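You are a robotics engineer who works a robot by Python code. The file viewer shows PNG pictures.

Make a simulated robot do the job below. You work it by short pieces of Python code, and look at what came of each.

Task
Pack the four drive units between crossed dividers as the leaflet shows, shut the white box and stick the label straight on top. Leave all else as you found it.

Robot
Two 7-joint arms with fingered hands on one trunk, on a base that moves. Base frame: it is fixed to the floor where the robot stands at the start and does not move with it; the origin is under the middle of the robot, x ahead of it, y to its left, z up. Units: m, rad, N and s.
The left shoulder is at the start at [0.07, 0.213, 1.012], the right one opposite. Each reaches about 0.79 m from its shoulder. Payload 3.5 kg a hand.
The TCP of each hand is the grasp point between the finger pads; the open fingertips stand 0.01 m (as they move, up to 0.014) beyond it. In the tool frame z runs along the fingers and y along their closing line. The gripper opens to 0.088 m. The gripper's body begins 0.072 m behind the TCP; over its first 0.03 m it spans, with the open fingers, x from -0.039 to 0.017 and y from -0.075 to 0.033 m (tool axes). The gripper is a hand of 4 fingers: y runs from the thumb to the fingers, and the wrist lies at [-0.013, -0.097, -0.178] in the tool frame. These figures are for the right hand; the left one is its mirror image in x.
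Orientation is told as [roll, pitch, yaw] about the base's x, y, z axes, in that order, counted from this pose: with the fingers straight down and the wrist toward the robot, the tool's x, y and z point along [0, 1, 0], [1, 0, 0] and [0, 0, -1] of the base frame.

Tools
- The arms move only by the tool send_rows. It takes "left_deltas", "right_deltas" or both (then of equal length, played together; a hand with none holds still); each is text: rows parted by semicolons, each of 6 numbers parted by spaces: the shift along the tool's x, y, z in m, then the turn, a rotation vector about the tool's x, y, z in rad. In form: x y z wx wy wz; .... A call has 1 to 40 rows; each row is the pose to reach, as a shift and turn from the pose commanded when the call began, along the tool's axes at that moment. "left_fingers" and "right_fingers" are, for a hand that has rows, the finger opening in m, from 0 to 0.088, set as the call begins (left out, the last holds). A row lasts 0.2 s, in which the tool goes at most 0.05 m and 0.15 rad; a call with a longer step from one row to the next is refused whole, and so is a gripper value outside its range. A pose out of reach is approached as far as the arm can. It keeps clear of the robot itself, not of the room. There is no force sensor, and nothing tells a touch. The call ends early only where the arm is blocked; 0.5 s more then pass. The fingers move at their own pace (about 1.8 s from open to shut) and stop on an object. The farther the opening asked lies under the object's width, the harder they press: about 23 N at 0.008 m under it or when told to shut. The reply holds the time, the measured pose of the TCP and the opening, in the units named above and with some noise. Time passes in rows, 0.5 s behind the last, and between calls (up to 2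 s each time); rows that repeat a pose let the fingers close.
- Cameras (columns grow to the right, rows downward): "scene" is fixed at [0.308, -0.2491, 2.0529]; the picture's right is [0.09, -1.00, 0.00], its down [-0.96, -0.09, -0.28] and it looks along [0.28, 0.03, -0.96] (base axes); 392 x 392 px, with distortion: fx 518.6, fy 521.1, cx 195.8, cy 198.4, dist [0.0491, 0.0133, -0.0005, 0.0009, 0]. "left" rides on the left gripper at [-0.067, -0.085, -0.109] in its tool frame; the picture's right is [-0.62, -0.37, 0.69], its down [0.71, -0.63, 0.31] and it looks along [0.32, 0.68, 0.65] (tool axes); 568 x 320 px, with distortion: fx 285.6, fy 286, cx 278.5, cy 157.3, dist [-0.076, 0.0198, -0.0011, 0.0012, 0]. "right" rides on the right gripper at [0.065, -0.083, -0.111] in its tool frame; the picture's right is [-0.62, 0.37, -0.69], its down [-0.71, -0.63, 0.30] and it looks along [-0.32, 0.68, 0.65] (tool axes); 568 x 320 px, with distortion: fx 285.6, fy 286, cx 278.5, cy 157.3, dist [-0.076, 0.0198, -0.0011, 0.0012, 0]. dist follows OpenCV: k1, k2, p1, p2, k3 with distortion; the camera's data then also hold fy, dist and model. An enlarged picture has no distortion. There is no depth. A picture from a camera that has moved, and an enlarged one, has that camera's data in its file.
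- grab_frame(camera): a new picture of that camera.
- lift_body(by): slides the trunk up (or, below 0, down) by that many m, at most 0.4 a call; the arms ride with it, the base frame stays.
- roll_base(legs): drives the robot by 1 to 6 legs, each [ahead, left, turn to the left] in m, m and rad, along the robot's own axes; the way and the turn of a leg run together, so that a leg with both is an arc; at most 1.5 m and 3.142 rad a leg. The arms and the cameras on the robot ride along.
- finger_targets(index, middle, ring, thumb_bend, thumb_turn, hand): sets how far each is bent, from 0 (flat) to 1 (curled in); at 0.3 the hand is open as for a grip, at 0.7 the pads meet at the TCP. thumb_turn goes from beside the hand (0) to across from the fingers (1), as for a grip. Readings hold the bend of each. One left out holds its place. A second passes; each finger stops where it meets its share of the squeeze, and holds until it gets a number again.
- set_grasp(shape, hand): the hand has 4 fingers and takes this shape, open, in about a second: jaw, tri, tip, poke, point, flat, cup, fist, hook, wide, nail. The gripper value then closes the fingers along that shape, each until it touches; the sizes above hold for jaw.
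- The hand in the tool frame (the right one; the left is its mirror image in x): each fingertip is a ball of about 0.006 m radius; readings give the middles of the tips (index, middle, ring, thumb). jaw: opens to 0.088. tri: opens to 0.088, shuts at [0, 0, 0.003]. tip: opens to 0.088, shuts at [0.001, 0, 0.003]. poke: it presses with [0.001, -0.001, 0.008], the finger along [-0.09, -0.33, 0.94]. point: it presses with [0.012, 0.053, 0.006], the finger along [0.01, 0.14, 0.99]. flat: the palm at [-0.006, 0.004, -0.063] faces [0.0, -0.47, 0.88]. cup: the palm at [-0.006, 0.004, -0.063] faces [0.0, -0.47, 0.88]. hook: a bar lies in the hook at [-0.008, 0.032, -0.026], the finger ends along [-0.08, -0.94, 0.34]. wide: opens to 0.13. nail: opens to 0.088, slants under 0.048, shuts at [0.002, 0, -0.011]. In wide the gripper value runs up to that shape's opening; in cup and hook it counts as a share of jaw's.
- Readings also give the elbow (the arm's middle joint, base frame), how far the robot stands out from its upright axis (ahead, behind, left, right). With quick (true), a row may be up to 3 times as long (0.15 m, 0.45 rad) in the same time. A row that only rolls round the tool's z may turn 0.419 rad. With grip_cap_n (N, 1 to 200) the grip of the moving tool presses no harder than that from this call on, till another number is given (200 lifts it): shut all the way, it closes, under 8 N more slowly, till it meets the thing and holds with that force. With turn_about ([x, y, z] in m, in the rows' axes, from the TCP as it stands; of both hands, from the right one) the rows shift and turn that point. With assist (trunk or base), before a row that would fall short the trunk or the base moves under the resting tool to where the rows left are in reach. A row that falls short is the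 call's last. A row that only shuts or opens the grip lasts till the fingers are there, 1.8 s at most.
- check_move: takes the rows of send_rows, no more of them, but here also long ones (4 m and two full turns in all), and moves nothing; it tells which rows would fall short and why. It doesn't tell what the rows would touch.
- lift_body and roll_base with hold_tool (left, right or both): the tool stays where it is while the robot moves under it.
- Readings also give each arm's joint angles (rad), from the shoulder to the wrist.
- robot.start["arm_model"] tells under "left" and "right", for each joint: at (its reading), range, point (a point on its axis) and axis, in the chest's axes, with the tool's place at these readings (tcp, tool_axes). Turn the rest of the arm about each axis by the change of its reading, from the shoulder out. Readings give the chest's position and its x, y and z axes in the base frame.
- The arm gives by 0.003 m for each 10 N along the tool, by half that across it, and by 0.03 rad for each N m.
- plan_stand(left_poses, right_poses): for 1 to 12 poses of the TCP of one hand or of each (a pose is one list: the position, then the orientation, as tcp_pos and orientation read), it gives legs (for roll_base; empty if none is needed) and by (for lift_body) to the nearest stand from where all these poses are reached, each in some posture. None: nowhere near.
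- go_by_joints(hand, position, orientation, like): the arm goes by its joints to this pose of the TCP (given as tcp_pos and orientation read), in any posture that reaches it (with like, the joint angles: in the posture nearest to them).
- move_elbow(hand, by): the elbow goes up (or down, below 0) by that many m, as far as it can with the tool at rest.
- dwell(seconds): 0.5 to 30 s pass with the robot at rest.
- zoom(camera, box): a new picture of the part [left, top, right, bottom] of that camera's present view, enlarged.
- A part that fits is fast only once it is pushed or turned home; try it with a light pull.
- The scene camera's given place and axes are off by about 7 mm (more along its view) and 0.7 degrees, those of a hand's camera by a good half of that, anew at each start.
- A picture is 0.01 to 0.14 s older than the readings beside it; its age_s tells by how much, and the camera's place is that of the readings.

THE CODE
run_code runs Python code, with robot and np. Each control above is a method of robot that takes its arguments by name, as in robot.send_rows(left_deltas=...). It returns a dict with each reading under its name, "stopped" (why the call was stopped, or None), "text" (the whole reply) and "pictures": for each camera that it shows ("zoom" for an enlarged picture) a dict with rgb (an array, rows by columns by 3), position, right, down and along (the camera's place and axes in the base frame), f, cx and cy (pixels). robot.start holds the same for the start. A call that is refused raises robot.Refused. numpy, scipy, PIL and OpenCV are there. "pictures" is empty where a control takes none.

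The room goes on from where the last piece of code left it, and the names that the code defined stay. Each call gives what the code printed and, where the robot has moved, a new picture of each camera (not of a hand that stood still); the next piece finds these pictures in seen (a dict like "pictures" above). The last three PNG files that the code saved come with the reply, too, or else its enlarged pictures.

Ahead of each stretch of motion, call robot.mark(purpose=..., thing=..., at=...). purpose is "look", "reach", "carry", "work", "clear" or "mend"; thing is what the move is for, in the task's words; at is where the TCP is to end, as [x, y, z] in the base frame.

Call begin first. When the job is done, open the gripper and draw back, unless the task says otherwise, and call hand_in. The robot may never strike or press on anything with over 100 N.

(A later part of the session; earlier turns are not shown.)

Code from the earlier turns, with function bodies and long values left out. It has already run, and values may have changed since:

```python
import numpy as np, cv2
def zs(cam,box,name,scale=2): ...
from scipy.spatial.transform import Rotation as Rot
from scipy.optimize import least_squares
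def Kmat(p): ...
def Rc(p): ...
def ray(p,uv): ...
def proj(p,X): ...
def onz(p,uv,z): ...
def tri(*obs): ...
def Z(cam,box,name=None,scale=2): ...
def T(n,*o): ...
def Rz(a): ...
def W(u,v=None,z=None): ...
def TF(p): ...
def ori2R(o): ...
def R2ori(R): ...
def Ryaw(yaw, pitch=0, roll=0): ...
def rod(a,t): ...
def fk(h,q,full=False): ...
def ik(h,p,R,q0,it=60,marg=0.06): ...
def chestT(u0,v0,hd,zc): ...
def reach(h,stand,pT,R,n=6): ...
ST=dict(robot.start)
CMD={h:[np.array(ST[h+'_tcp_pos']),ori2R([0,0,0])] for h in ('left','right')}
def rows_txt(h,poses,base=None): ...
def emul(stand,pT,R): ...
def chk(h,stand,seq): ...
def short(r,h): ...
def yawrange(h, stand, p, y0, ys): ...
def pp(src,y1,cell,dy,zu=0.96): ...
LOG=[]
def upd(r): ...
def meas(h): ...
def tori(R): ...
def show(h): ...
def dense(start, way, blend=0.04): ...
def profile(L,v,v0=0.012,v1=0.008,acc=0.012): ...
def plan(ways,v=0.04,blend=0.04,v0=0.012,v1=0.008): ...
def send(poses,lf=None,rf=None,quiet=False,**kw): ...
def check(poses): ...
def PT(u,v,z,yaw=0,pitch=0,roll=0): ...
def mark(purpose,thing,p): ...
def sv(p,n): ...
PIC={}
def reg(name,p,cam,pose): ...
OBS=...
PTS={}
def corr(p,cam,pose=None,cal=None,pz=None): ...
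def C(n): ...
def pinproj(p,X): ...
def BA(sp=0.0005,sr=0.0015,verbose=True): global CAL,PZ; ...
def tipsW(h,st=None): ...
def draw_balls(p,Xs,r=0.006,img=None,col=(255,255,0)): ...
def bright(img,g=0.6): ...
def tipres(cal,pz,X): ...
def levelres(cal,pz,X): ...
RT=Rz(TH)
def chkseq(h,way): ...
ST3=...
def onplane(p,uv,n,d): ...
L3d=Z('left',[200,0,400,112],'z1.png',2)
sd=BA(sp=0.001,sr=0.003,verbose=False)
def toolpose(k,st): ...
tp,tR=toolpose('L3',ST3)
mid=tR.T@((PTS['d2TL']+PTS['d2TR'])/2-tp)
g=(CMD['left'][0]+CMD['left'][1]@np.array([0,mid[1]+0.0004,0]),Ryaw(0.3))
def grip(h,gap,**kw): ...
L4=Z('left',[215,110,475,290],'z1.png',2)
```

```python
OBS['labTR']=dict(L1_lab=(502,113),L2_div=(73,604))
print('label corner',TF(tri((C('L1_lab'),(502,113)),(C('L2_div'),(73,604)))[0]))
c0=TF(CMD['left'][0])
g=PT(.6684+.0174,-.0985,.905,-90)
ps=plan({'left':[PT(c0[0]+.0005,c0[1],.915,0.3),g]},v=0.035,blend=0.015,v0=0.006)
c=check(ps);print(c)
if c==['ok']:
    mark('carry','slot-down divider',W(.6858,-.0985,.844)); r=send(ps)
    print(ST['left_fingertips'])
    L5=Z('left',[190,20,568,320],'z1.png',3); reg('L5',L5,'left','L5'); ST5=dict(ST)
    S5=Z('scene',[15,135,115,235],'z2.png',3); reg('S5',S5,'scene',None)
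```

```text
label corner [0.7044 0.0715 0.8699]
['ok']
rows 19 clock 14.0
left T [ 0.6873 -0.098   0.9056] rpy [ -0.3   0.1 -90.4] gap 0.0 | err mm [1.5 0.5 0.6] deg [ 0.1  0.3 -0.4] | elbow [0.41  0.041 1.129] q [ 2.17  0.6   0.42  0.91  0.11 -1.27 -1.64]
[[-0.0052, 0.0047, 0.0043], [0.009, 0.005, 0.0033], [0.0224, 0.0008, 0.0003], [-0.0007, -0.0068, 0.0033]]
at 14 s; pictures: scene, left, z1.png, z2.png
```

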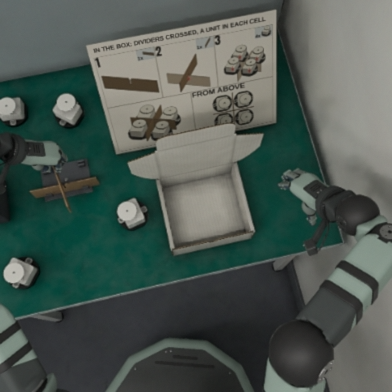

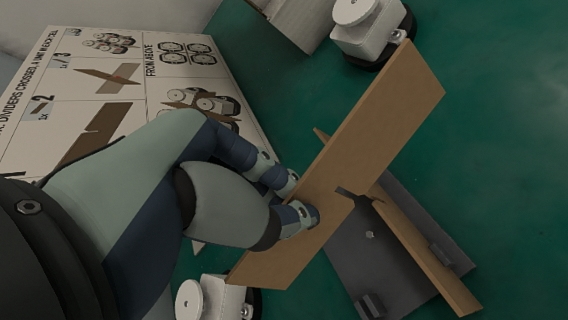

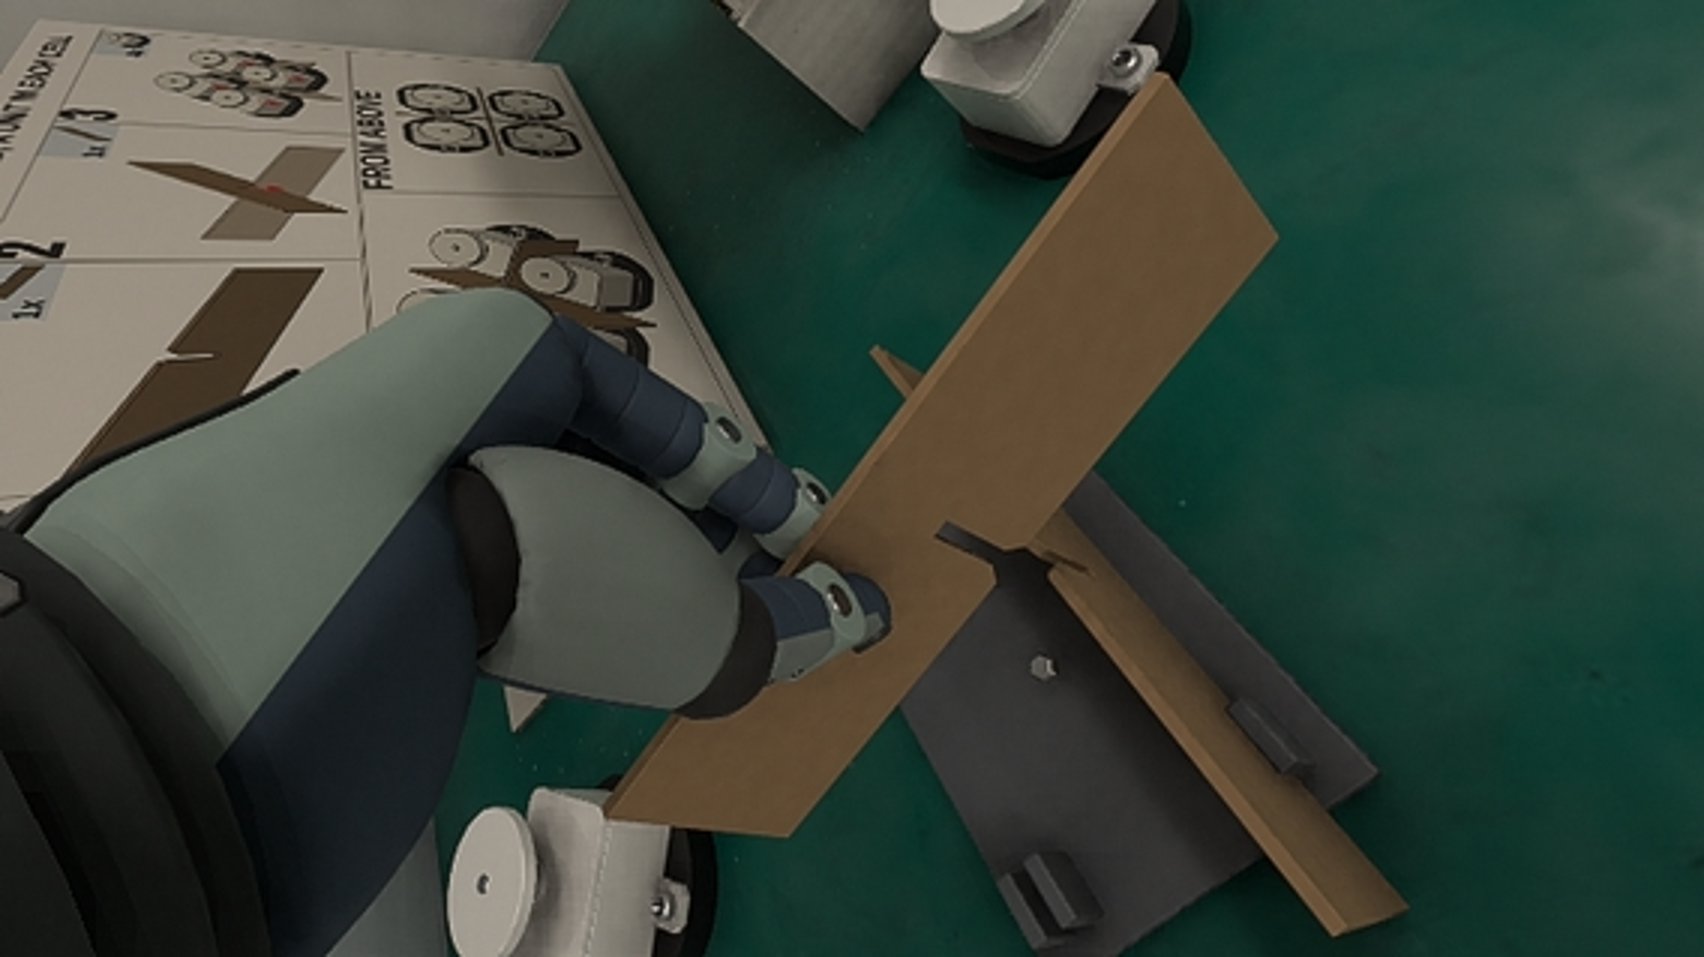

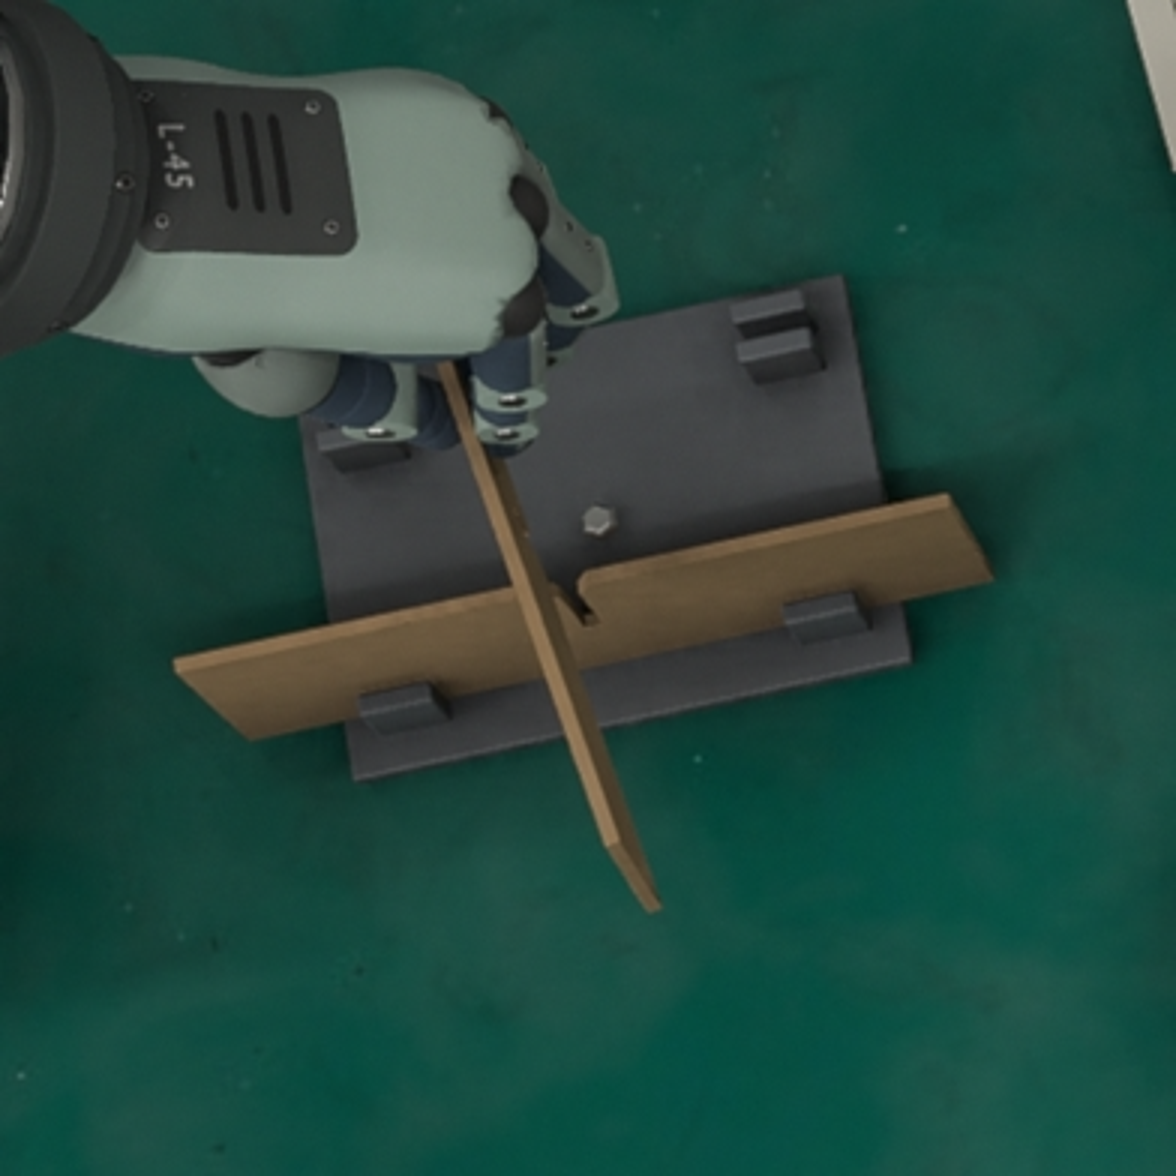

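```python
for n,uv in dict(bolt=(1042,667),sp1=(1182,502),d1TL=(1340,932),d1BL=(1409,909),d1TR=(875,348),rkFL=(1379,772),shaftB=(482,884),scrAL=(1125,60)).items():
    print(n,pinproj(C('L5'),PTS[n]).round(0),uv); OBS[n]['L5']=uv
OBS.pop('labTR',None)
sd=BA(sp=0.001,sr=0.003)
for n in ['bolt','d1TR','d1TL','d1BR','d1BL','shaftA','shaftB','bFRt','bBLt']: print(n,TF(PTS[n]),(sd[n]*1e3).round(1))
# divider model: a along length (table u when crossed), b thickness (table v), c height; origin = middle of the top edge
def fitpose(obs,x0,lines=()):
    def res(x):
        R=RT@Rot.from_rotvec(x[3:]).as_matrix(); t=W(x[:3]); o=[]
        for k,m,uv in obs: o.append(pinproj(C(k),t+R@np.array(m))-uv)
        for k,m1,m2,uv in lines:
            a=pinproj(C(k),t+R@np.array(m1));b=pinproj(C(k),t+R@np.array(m2)); d=(b-a)/np.linalg.norm(b-a); e=np.array(uv)-a; o.append([d[0]*e[1]-d[1]*e[0]])
        return np.concatenate(o)
    s=least_squares(res,x0,loss='soft_l1',f_scale=2,x_scale=1e-3); print('res',res(s.x).round(1)); print('pos',s.x[:3],'rot deg',np.degrees(s.x[3:]).round(2)); return s.x
h=.0015
obs=[('L5',(-.08,-h,0),(1156,73)),('L5',(-.08,h,0),(1168,76)),('L5',(-.08,h,-.05),(1279,238)),('L5',(.08,h,0),(608,818)),('L5',(.08,h,-.05),(791,838)),('L5',(0,h,-.025),(940,528)),
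     ('S5',(-.08,0,0),(611,842)),('S5',(-.08,0,-.05),(654,910))]
x=fitpose(obs,[.67,-.098,.91,0,0,0],[('S5',(-.08,0,0),(.08,0,0),(446,367))])
tp,tR=toolpose('L5',ST5); print(TF(tp),tori(tR))
```

```text
bolt [1048.  675.] (1042, 667)
sp1 [1190.  510.] (1182, 502)
d1TL [1354.  945.] (1340, 932)
d1BL [1422.  915.] (1409, 909)
d1TR [877. 356.] (875, 348)
rkFL [1393.  782.] (1379, 772)
shaftB [487. 894.] (482, 884)
scrAL [1129.   60.] (1125, 60)
scene [0.3 1.2 7.5] [ 0.05 -0.06  0.69] sd [2.7 3.5 2.4] [0.16 0.13 0.12]
left [-6.   0.8 -2.9] [-0.33 -0.06 -0.24] sd [0.5 0.5 1. ] [0.14 0.15 0.13]
right [-1.4  1.6  2.9] [-0.3  -0.16 -0.35] sd [0.5 0.6 0.9] [0.17 0.15 0.15]
L0 [-0.4  0.8  0.2] [-0.02 -0.16  0.15]
L1 [0.6 0.3 0.2] [ 0.01 -0.    0.  ]
L2 [ 0.3 -0.6 -0.6] [ 0.07  0.07 -0.02]
L3 [-1.  -0.9 -0. ] [-0.06  0.03 -0.06]
L5 [ 0.4  0.4 -0.3] [-0.1   0.04 -0.19]
R0 [0.3 0.1 0.2] [-0.16  0.08  0.01]
R1 [0.3 0.5 0.3] [-0.01 -0.08 -0.13]
R2 [-0.8 -0.1 -0.6] [ 0.02 -0.04  0.02]
rms 0.7586770782690808 []
bolt [ 0.6974 -0.1001  0.8029] [0.9 0.7 1.2]
d1TR [ 0.6672 -0.1797  0.8507] [0.8 0.6 1.1]
d1TL [ 0.6678 -0.0198  0.8501] [0.8 0.7 1.2]
d1BR [ 0.6656 -0.1796  0.8004] [1.  0.7 1.5]
d1BL [ 0.6663 -0.0201  0.7996] [0.9 0.8 1.5]
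shaftA [ 0.5657 -0.2384  0.8585] [0.8 0.6 1.2]
shaftB [ 0.8769 -0.1425  0.8587] [1.2 0.9 1.2]
bFRt [ 0.4464 -0.5179  0.8716] [1.1 0.8 1.2]
bBLt [ 0.6235 -0.3212  0.8716] [1.  0.6 1.2]
res [-1.5 -0.9  1.6 -0.7  1.9  0.6 -0.4  1.2 -1.  -1.4  2.9  2.1  0.4 -1.4  0.9 -1.  -0.9]
pos [ 0.6696 -0.1004  0.9128] rot deg [ 3.81 -0.72  8.96]
[ 0.6873 -0.0971  0.9052] [ -0.4632   0.0871 -90.2063]
at 14 s; pictures: none, as the robot has not moved
```

```python
def moved(pose,dR,c,ct): return (dR@(pose[0]-c)+ct,dR@pose[1])
Rd=RT@Rot.from_rotvec(x[3:]).as_matrix(); d1yaw=np.radians(-0.2)
dR=RT@Rz(d1yaw)@Rd.T
slot1=TF((PTS['d1TR']+PTS['d1TL'])/2); print(slot1)
a=moved(CMD['left'],dR,W(x[:3]),W(slot1+[0,0,0.056])); b=moved(CMD['left'],dR,W(x[:3]),W(slot1+[0,0,0.047]))
ps=plan({'left':[a,b]},v=0.015,v0=0.008,v1=0.004,blend=0.004)
c=check(ps);print(c)
if c==['ok']:
    r=send(ps); print(ST['left_fingertips'])
    L6=Z('left',[190,20,568,320],'z1.png',3); reg('L6',L6,'left','L6'); ST6=dict(ST)
    S6=Z('scene',[15,135,115,235],'z2.png',3); reg('S6',S6,'scene',None)
    L6z=Z('left',[310,160,430,240],'z3.png',2); reg('L6z',L6z,'left','L6')
```

```text
[ 0.6675 -0.0997  0.8504]
['ok']
rows 5 clock 15.5
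left T [ 0.685  -0.1009  0.8906] rpy [ -0.9  -3.8 -99.3] gap 0.0 | err mm [1.4 0.1 1.2] deg [ 0.1  0.5 -0.2] | elbow [0.425 0.034 1.105] q [ 2.04  0.6   0.5   0.78  0.02 -1.42 -1.7 ]
[[-0.0052, 0.0047, 0.0043], [0.0089, 0.0039, 0.0022], [0.0224, 0.0008, 0.0003], [-0.0007, -0.0068, 0.0033]]
at 15 s; pictures: scene, left, z1.png, z2.png, z3.png
```

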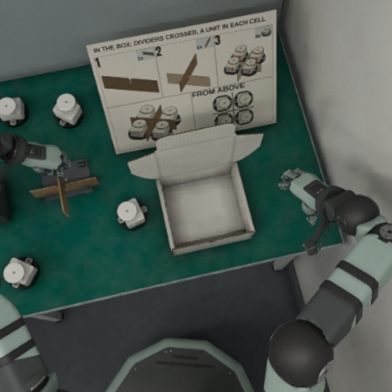

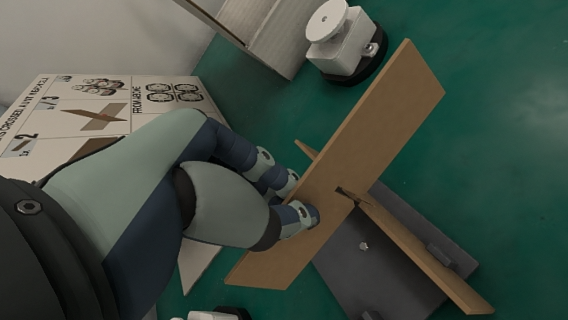

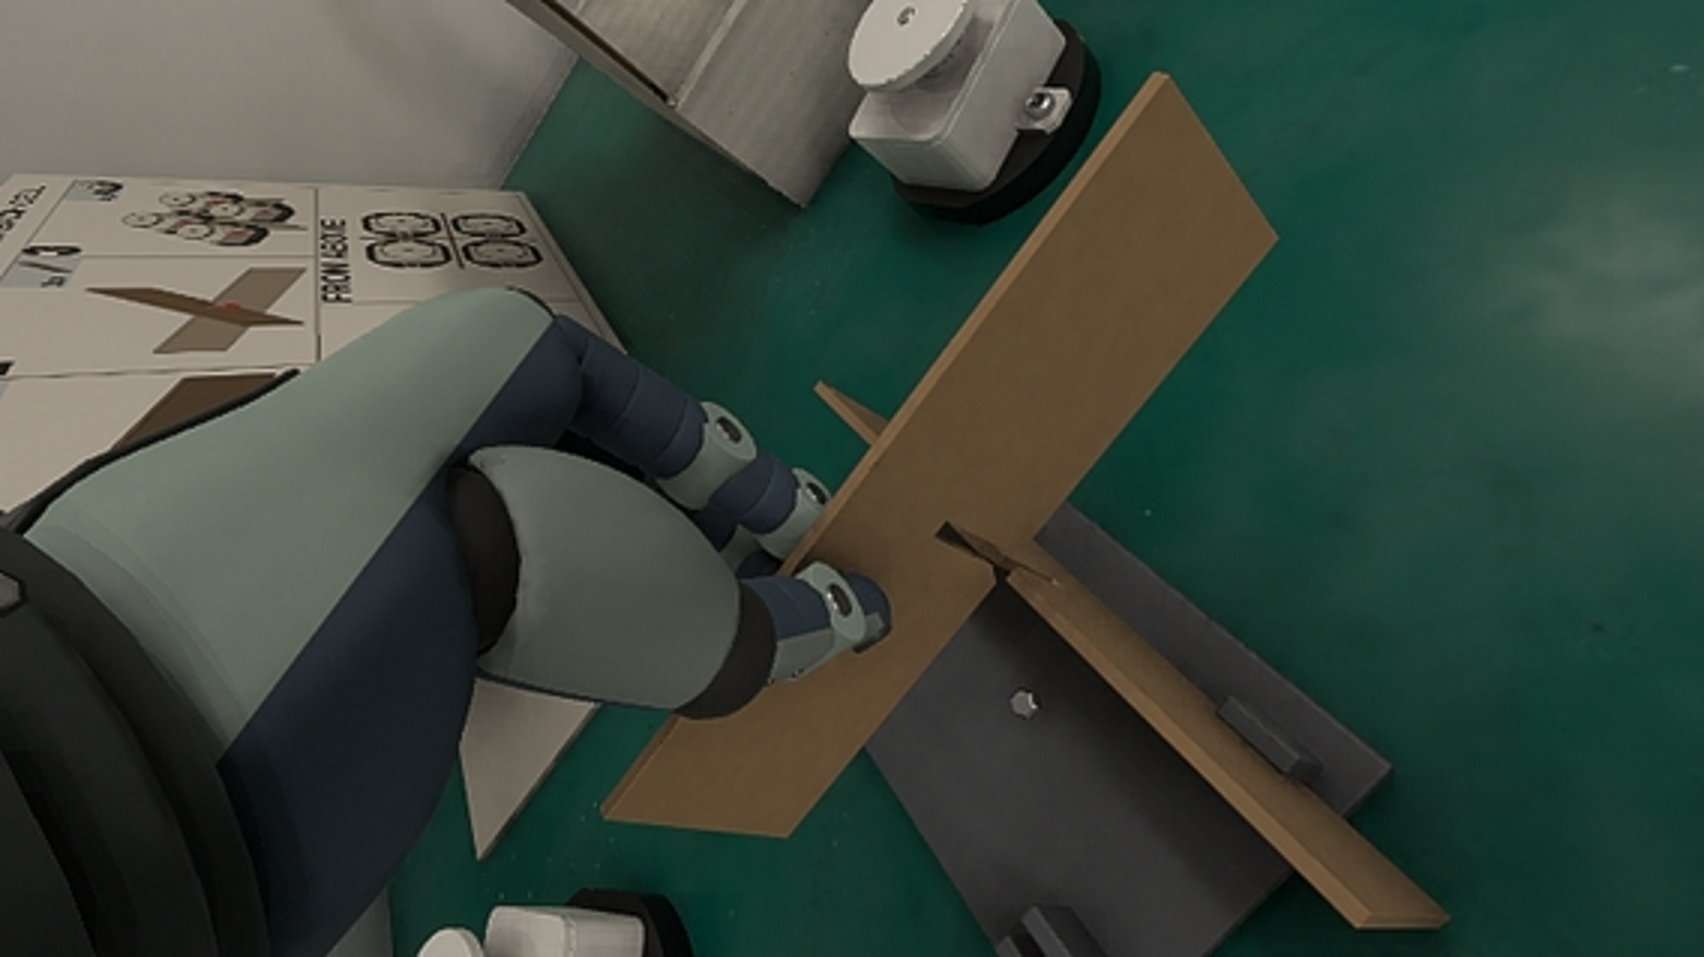

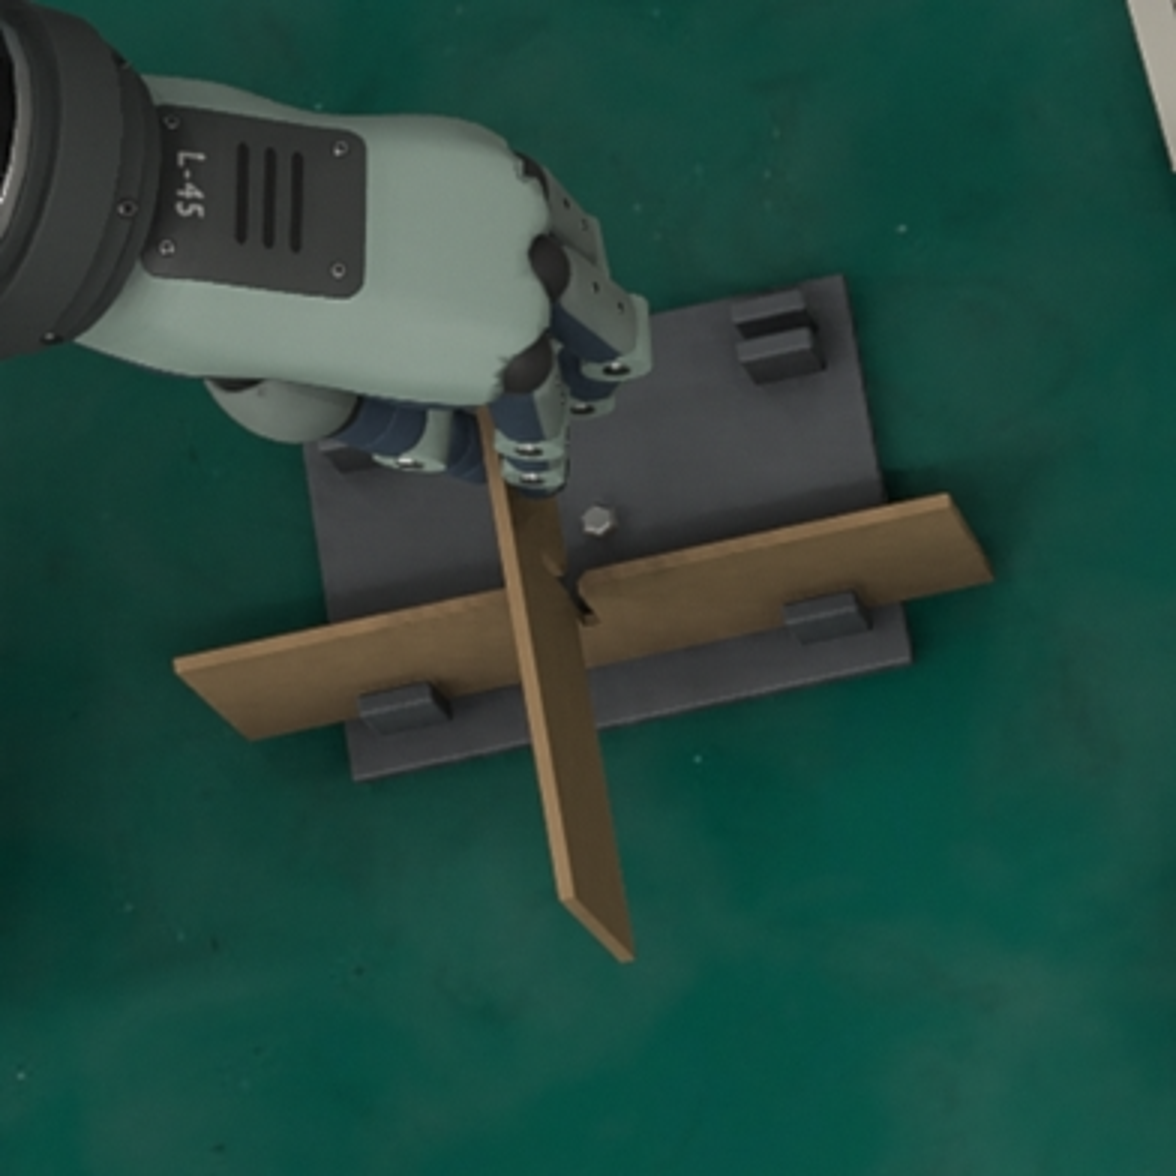

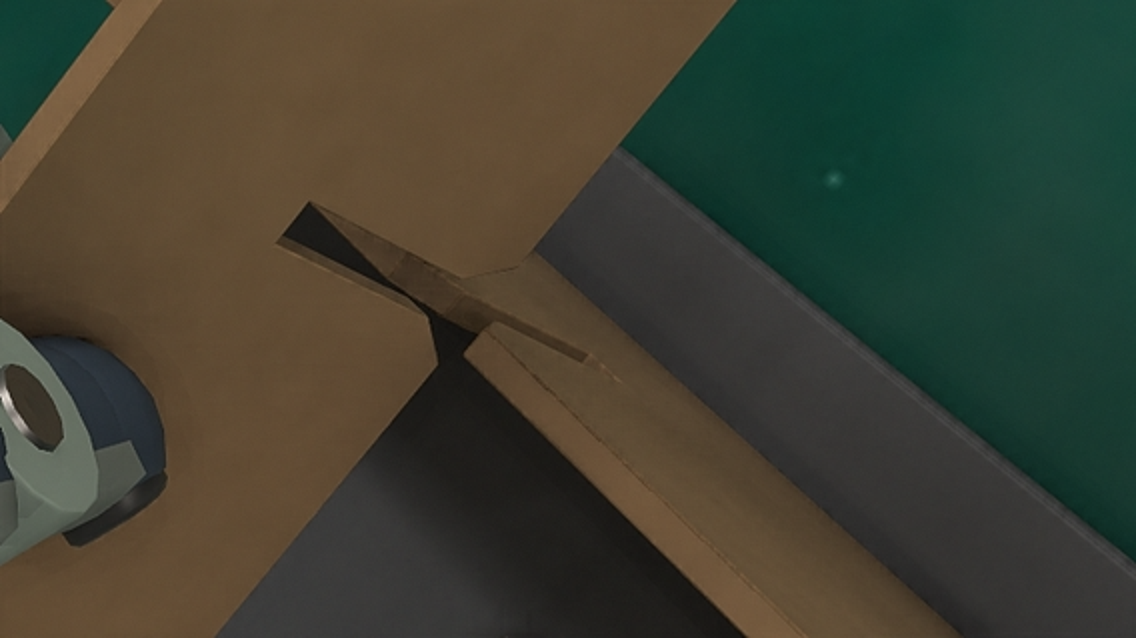

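```python
for n,uv in dict(bolt=(1023,704),sp1=(1147,512),d1TL=(1361,923),d1BL=(1450,918),d1TR=(819,384),rkFL=(1392,769),shaftA=(906,15),scrAL=(1040,104)).items(): OBS[n]['L6']=uv
sd=BA(sp=0.001,sr=0.003,verbose=False)
obs=[('L6',(-.08,-h,0),(1155,73)),('L6',(-.08,h,0),(1168,76)),('L6',(-.08,h,-.05),(1279,238)),('L6',(.08,h,0),(606,818)),('L6',(.08,h,-.05),(790,838)),('L6',(0,h,-.025),(940,528)),
     ('S6',(-.08,0,0),(567,900)),('S6',(-.08,0,-.05),(627,962))]
x=fitpose(obs,x,[('S6',(-.08,0,0),(.08,0,0),(484,410))])
slot1=TF((PTS['d1TR']+PTS['d1TL'])/2); print(slot1)
Rd=RT@Rot.from_rotvec(x[3:]).as_matrix()
print('d2 slot mouth',TF(W(x[:3])+Rd@np.array([0,0,-.05])))
```

```text
res [-0.7 -1.4  1.3 -1.2  1.7  0.9 -0.   0.9 -1.1 -0.8  2.2  1.8  0.2 -2.6  1.4 -1.1 -1.2]
pos [ 0.6653 -0.0999  0.8981] rot deg [ 0.16 -0.14  0.22]
[ 0.6668 -0.1     0.8511]
d2 slot mouth [ 0.6654 -0.0998  0.8481]
at 15 s; pictures: none, as the robot has not moved
```

```python
p0,Rq=CMD['left']
ps=plan({'left':[(p0+W(.0014,0,-.008),Rq),(p0+W(.0014,0,-.0485),Rq)]},v=0.007,v0=0.005,v1=0.003,blend=0.002)
mark('work','slot-down divider into the slot-up one',ps['left'][-1][0])
r=send(ps); print(ST['left_fingertips'])
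L7=Z('left',[190,20,568,320],'z1.png',3); reg('L7',L7,'left','L7'); ST7=dict(ST)
S7=Z('scene',[15,135,115,235],'z2.png',3); reg('S7',S7,'scene',None)
L7z=Z('left',[280,140,400,220],'z3.png',2); reg('L7z',L7z,'left','L7')
```

```text
rows 8 clock 17.5
left T [ 0.685  -0.1015  0.8421] rpy [ -0.6  -3.8 -99.3] gap 0.0 | err mm [-0.  -0.6  1.2] deg [ 0.   0.1 -0.1] | elbow [0.428 0.037 1.08 ] q [ 1.95  0.61  0.51  0.8  -0.03 -1.34 -1.73]
[[-0.0052, 0.0047, 0.0043], [0.0089, 0.0039, 0.0022], [0.0224, 0.0008, 0.0003], [-0.0007, -0.0068, 0.0033]]
at 17 s; pictures: scene, left, z1.png, z2.png, z3.png
```

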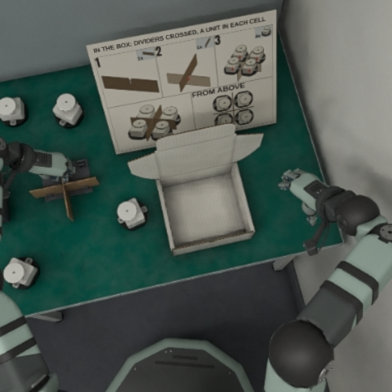

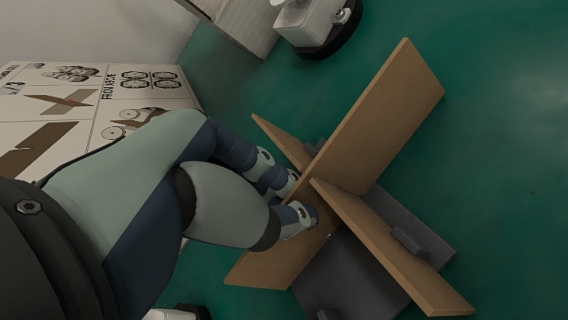

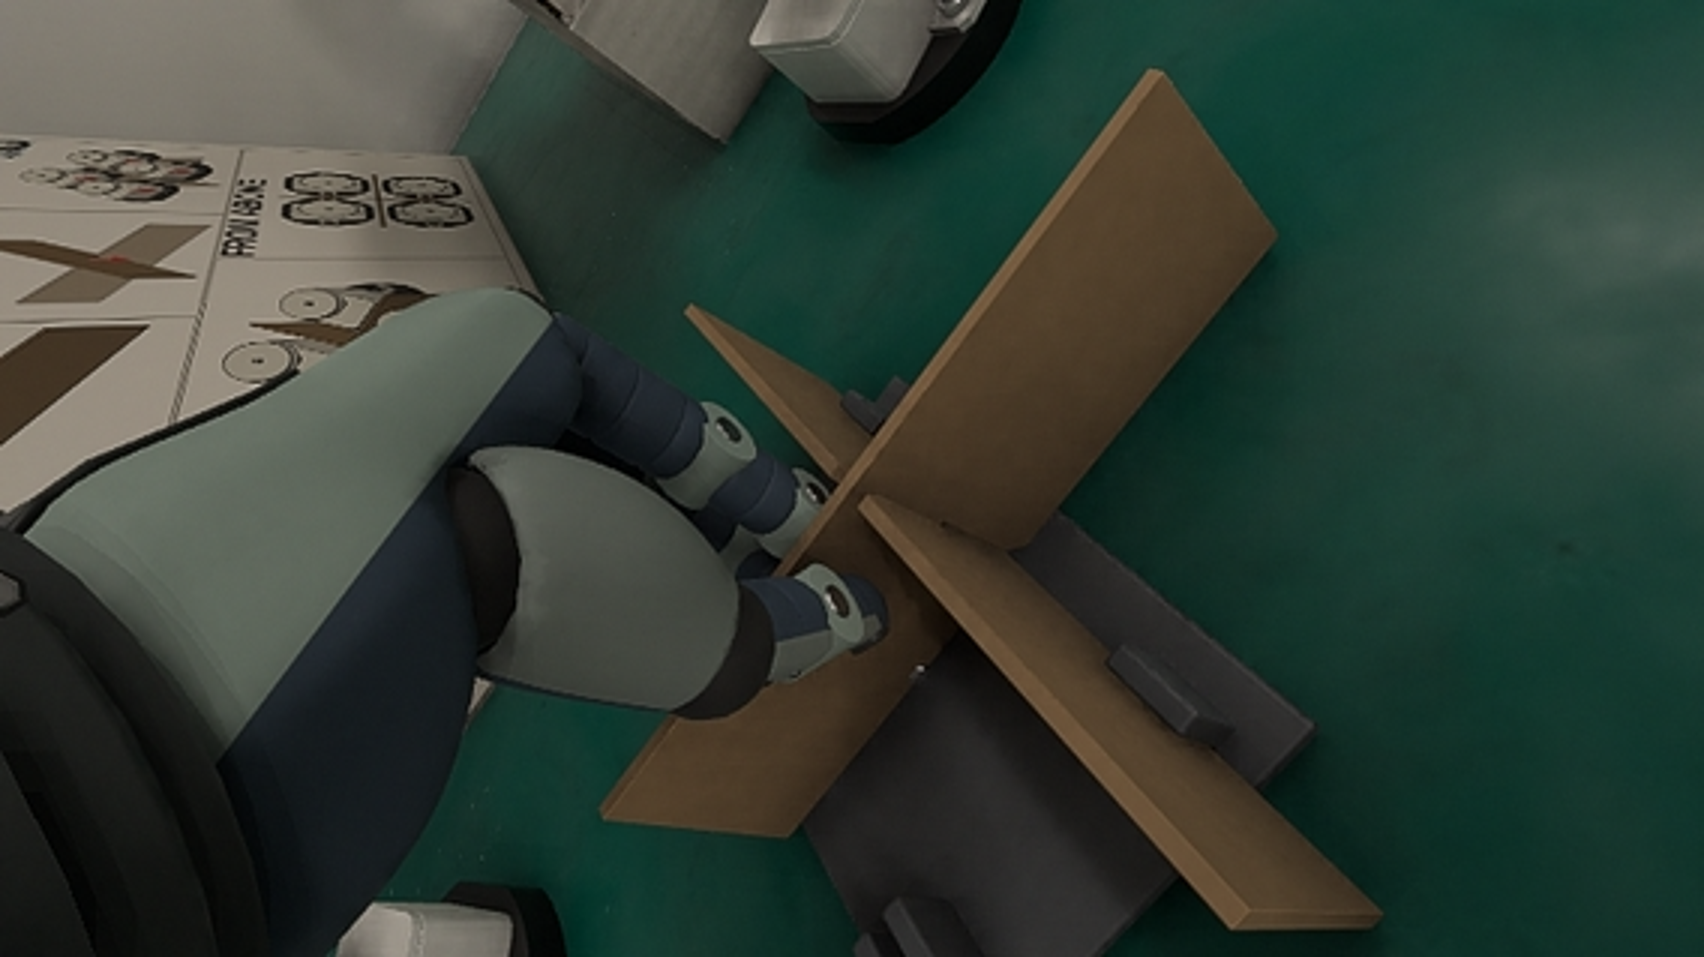

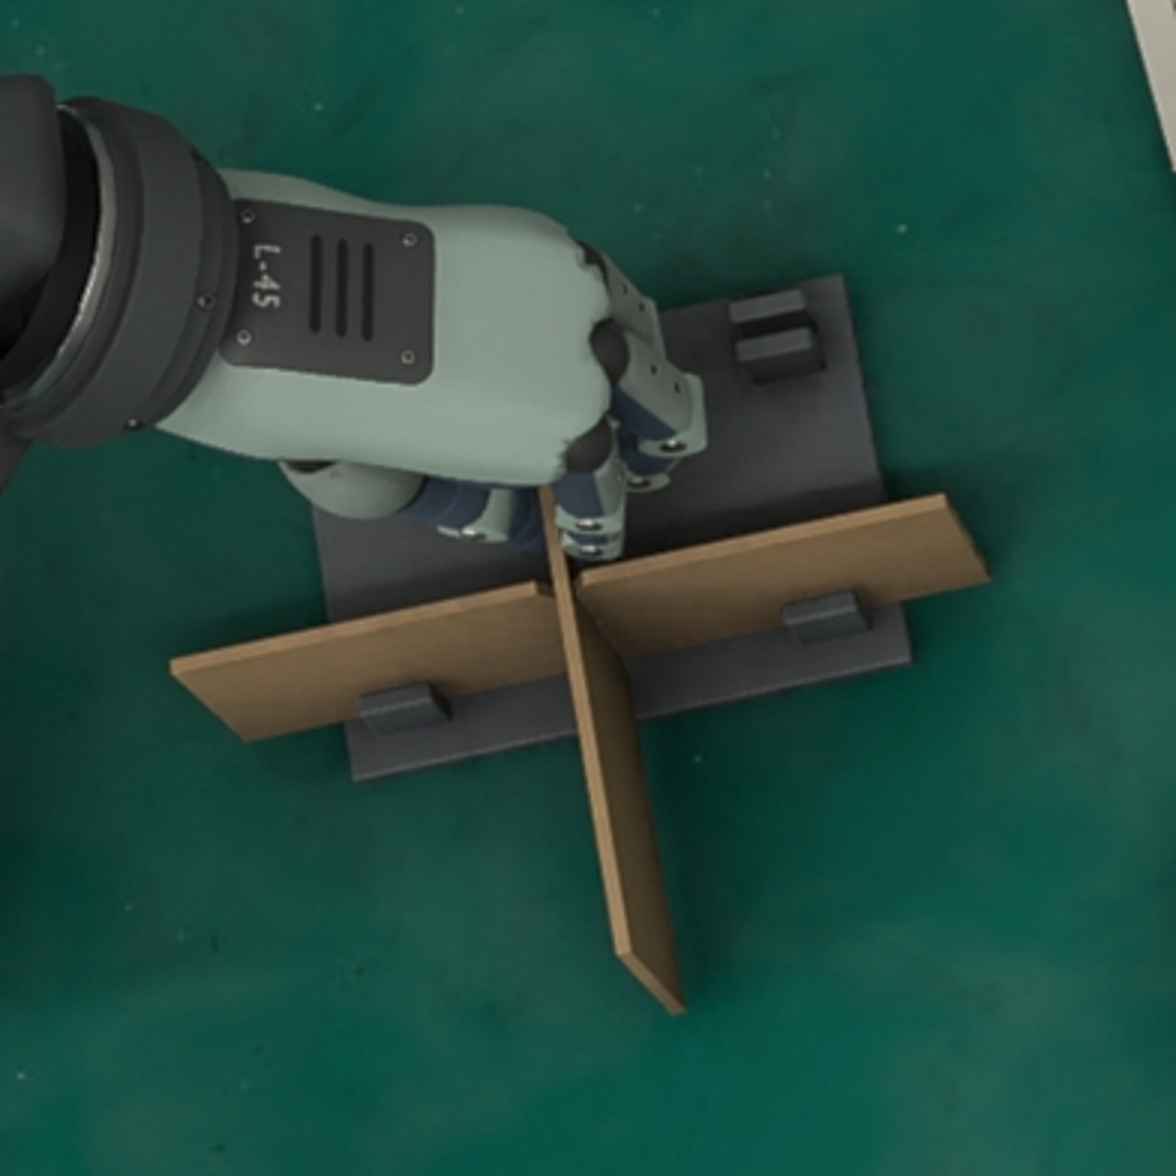

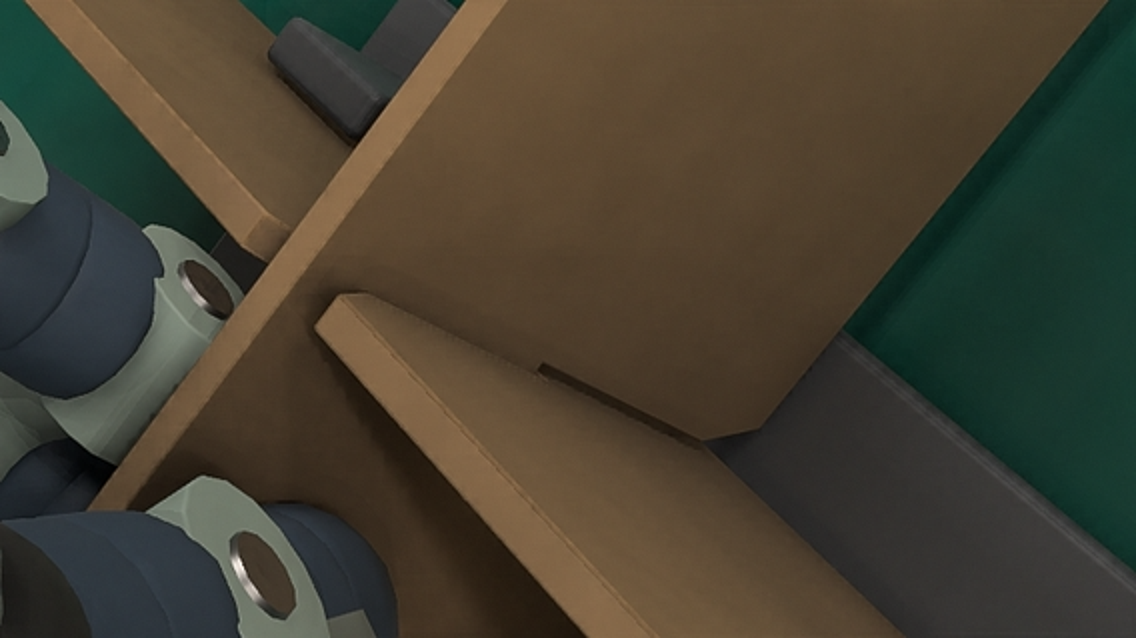

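```python
for n,uv in dict(rkFL=(1317,728)).items(): print(pinproj(C('L7'),PTS[n]),uv)
obs=[('L7',(-.08,-h,0),(1150,69)),('L7',(-.08,h,0),(1164,71)),('L7',(-.08,h,-.05),(1278,236)),('L7',(.08,h,0),(605,819)),('L7',(.08,h,-.05),(791,838)),
     ('S7',(-.08,0,0),(624,954)),('S7',(-.08,0,-.05),(679,1012))]
x=fitpose(obs,x,[('S7',(-.08,0,0),(.08,0,0),(545,490))])
print('d1 TL',TF(tri((C('L7'),(1237,921)),(C('S7'),(170,666)))[0]),'TR',TF(tri((C('L7'),(689,309)),(C('S7'),(943,497)))[0]))
```

```text
[1319.4282  734.9952] (1317, 728)
res [-0.4 -0.6  0.8  0.6  3.8 -0.8 -0.6  3.4 -1.5  0.3 -0.4 -2.1  2.4  1.9 -5.3]
pos [ 0.6665 -0.1005  0.8504] rot deg [ 0.07  0.56 -0.28]
d1 TL [ 0.666  -0.02    0.8535] TR [ 0.6664 -0.1792  0.8512]
at 17 s; pictures: none, as the robot has not moved
```

```python
p0,Rq=CMD['left']
mark('work','crossed dividers',p0+[0,0,.007])
r=send({'left':[(p0+[0,0,dz],Rq) for dz in(-.001,-.002,-.002,0.001,.005,.008)]}); print(ST['left_fingertips'])
L8=Z('left',[190,20,568,320],'z1.png',3); reg('L8',L8,'left','L8'); ST8=dict(ST)
S8=Z('scene',[15,135,115,235],'z2.png',3); reg('S8',S8,'scene',None)
```

```text
rows 6 clock 18.9
left T [ 0.6864 -0.1007  0.8477] rpy [ -0.8  -3.8 -99.3] gap 0.0 | err mm [ 1.4  0.3 -1.2] deg [ 0.1  0.4 -0.1] | elbow [0.429 0.038 1.083] q [ 1.96  0.61  0.51  0.78 -0.03 -1.36 -1.72]
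[[-0.0052, 0.0047, 0.0043], [0.0089, 0.0039, 0.0022], [0.0224, 0.0008, 0.0003], [-0.0007, -0.0068, 0.0033]]
at 19 s; pictures: scene, left, z1.png, z2.png
```

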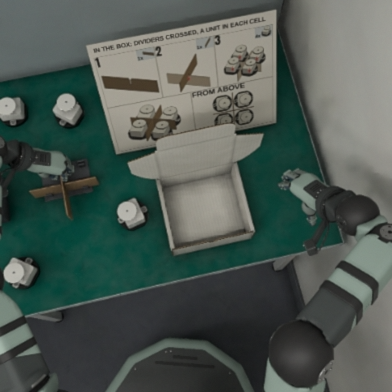

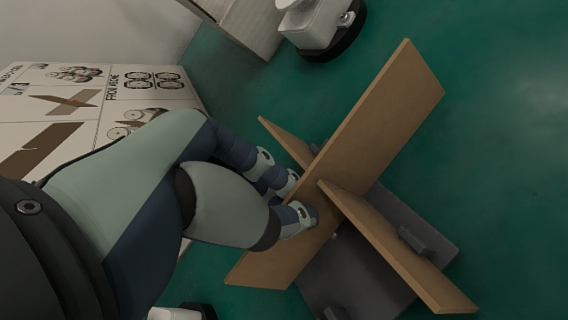

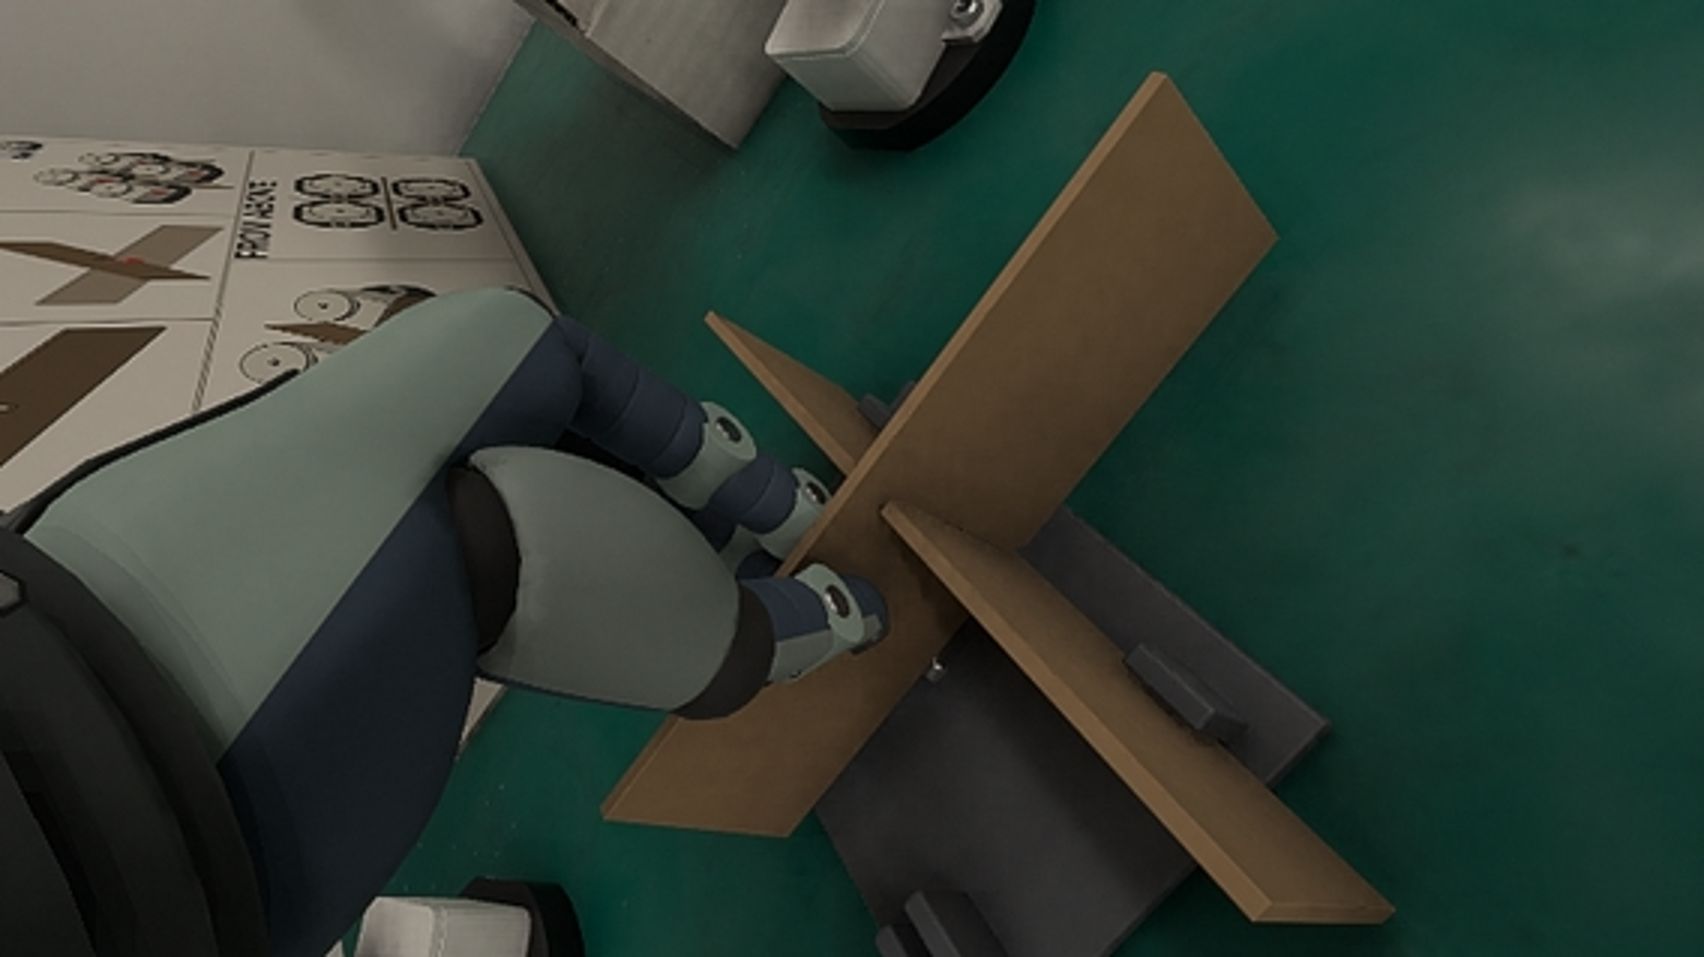

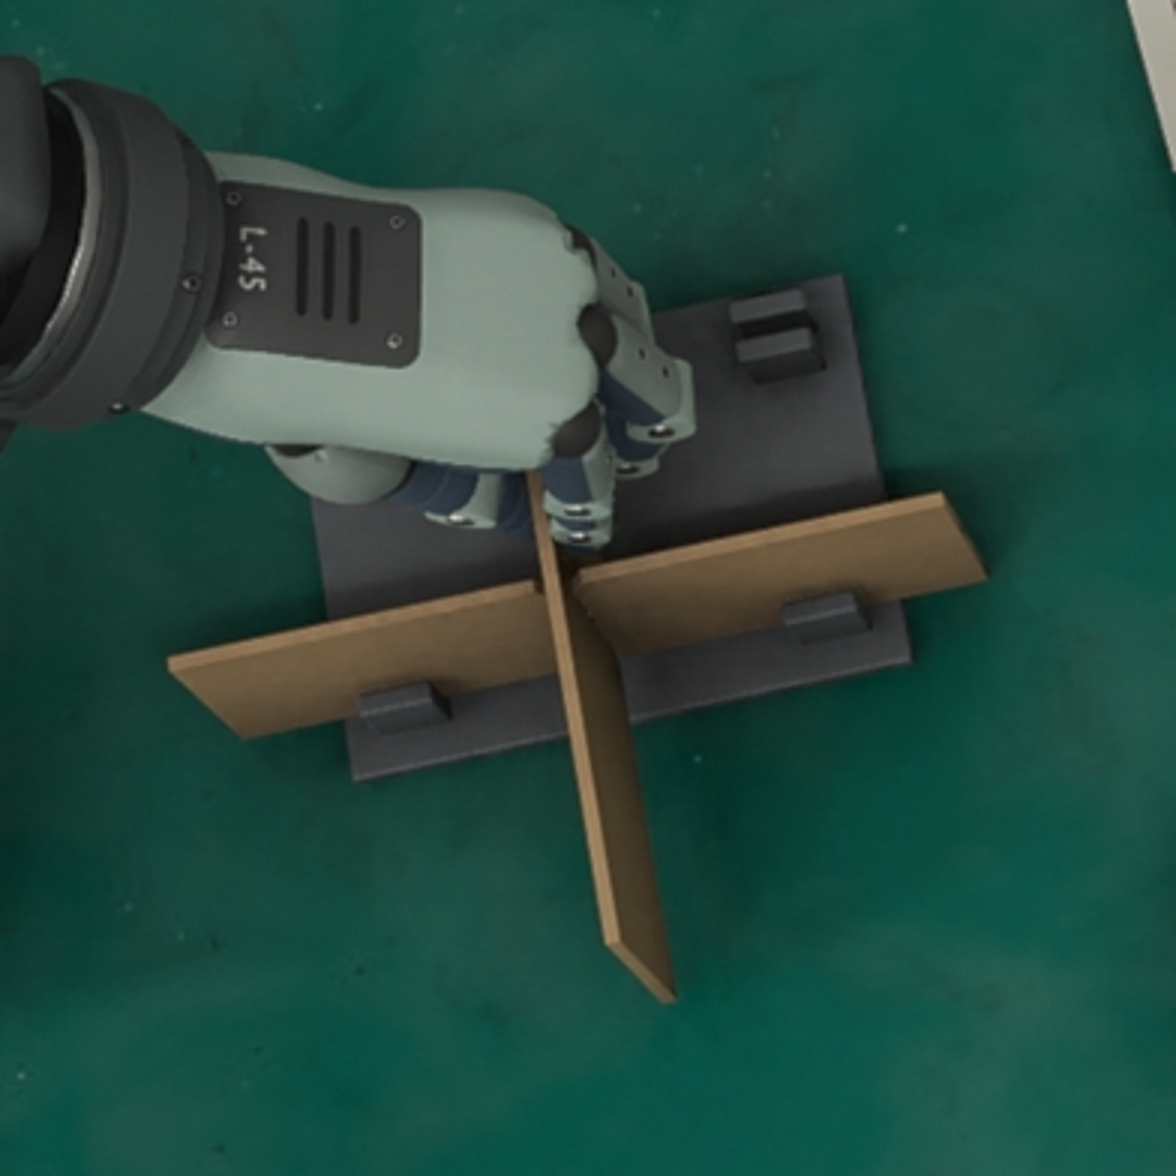

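```python
mark('work','crossed dividers',p0+[0,0,.004])
r=send({'left':[(p0+[0,0,dz],Rq) for dz in(0.004,0,-.003,-.0055,-.0055)]}); print(ST['left_fingertips'])
L9=Z('left',[190,20,568,320],'z1.png',2)
r=send({'left':[(p0+[0,0,dz],Rq) for dz in(-.001,.003,.006)]}); print(ST['left_fingertips'])
L10=Z('left',[190,20,568,320],'z2.png',2)
```

```text
rows 5 clock 20.4
left T [ 0.6856 -0.1024  0.8417] rpy [ -0.5  -4.  -99.3] gap 0.0 | err mm [ 0.6 -1.4  6.3] deg [-0.1  0.1 -0.1] | elbow [0.428 0.033 1.078] q [ 1.94  0.61  0.51  0.79 -0.04 -1.34 -1.72]
[[-0.005, 0.0036, 0.0034], [0.0089, 0.0039, 0.0022], [0.0224, 0.0008, 0.0003], [0.0002, -0.0075, 0.0022]]
rows 3 clock 21.6
left T [ 0.6852 -0.1004  0.8468] rpy [ -0.8  -4.  -99.3] gap 0.0 | err mm [ 0.1  0.6 -0.1] deg [-0.   0.4 -0.2] | elbow [0.429 0.038 1.084] q [ 1.96  0.61  0.5   0.79 -0.03 -1.35 -1.71]
[[-0.0075, 0.0039, 0.0036], [0.0089, 0.0039, 0.0022], [0.0224, 0.0008, 0.0003], [0.0, -0.0077, 0.0032]]
at 22 s; pictures: scene, z1.png, z2.png
```

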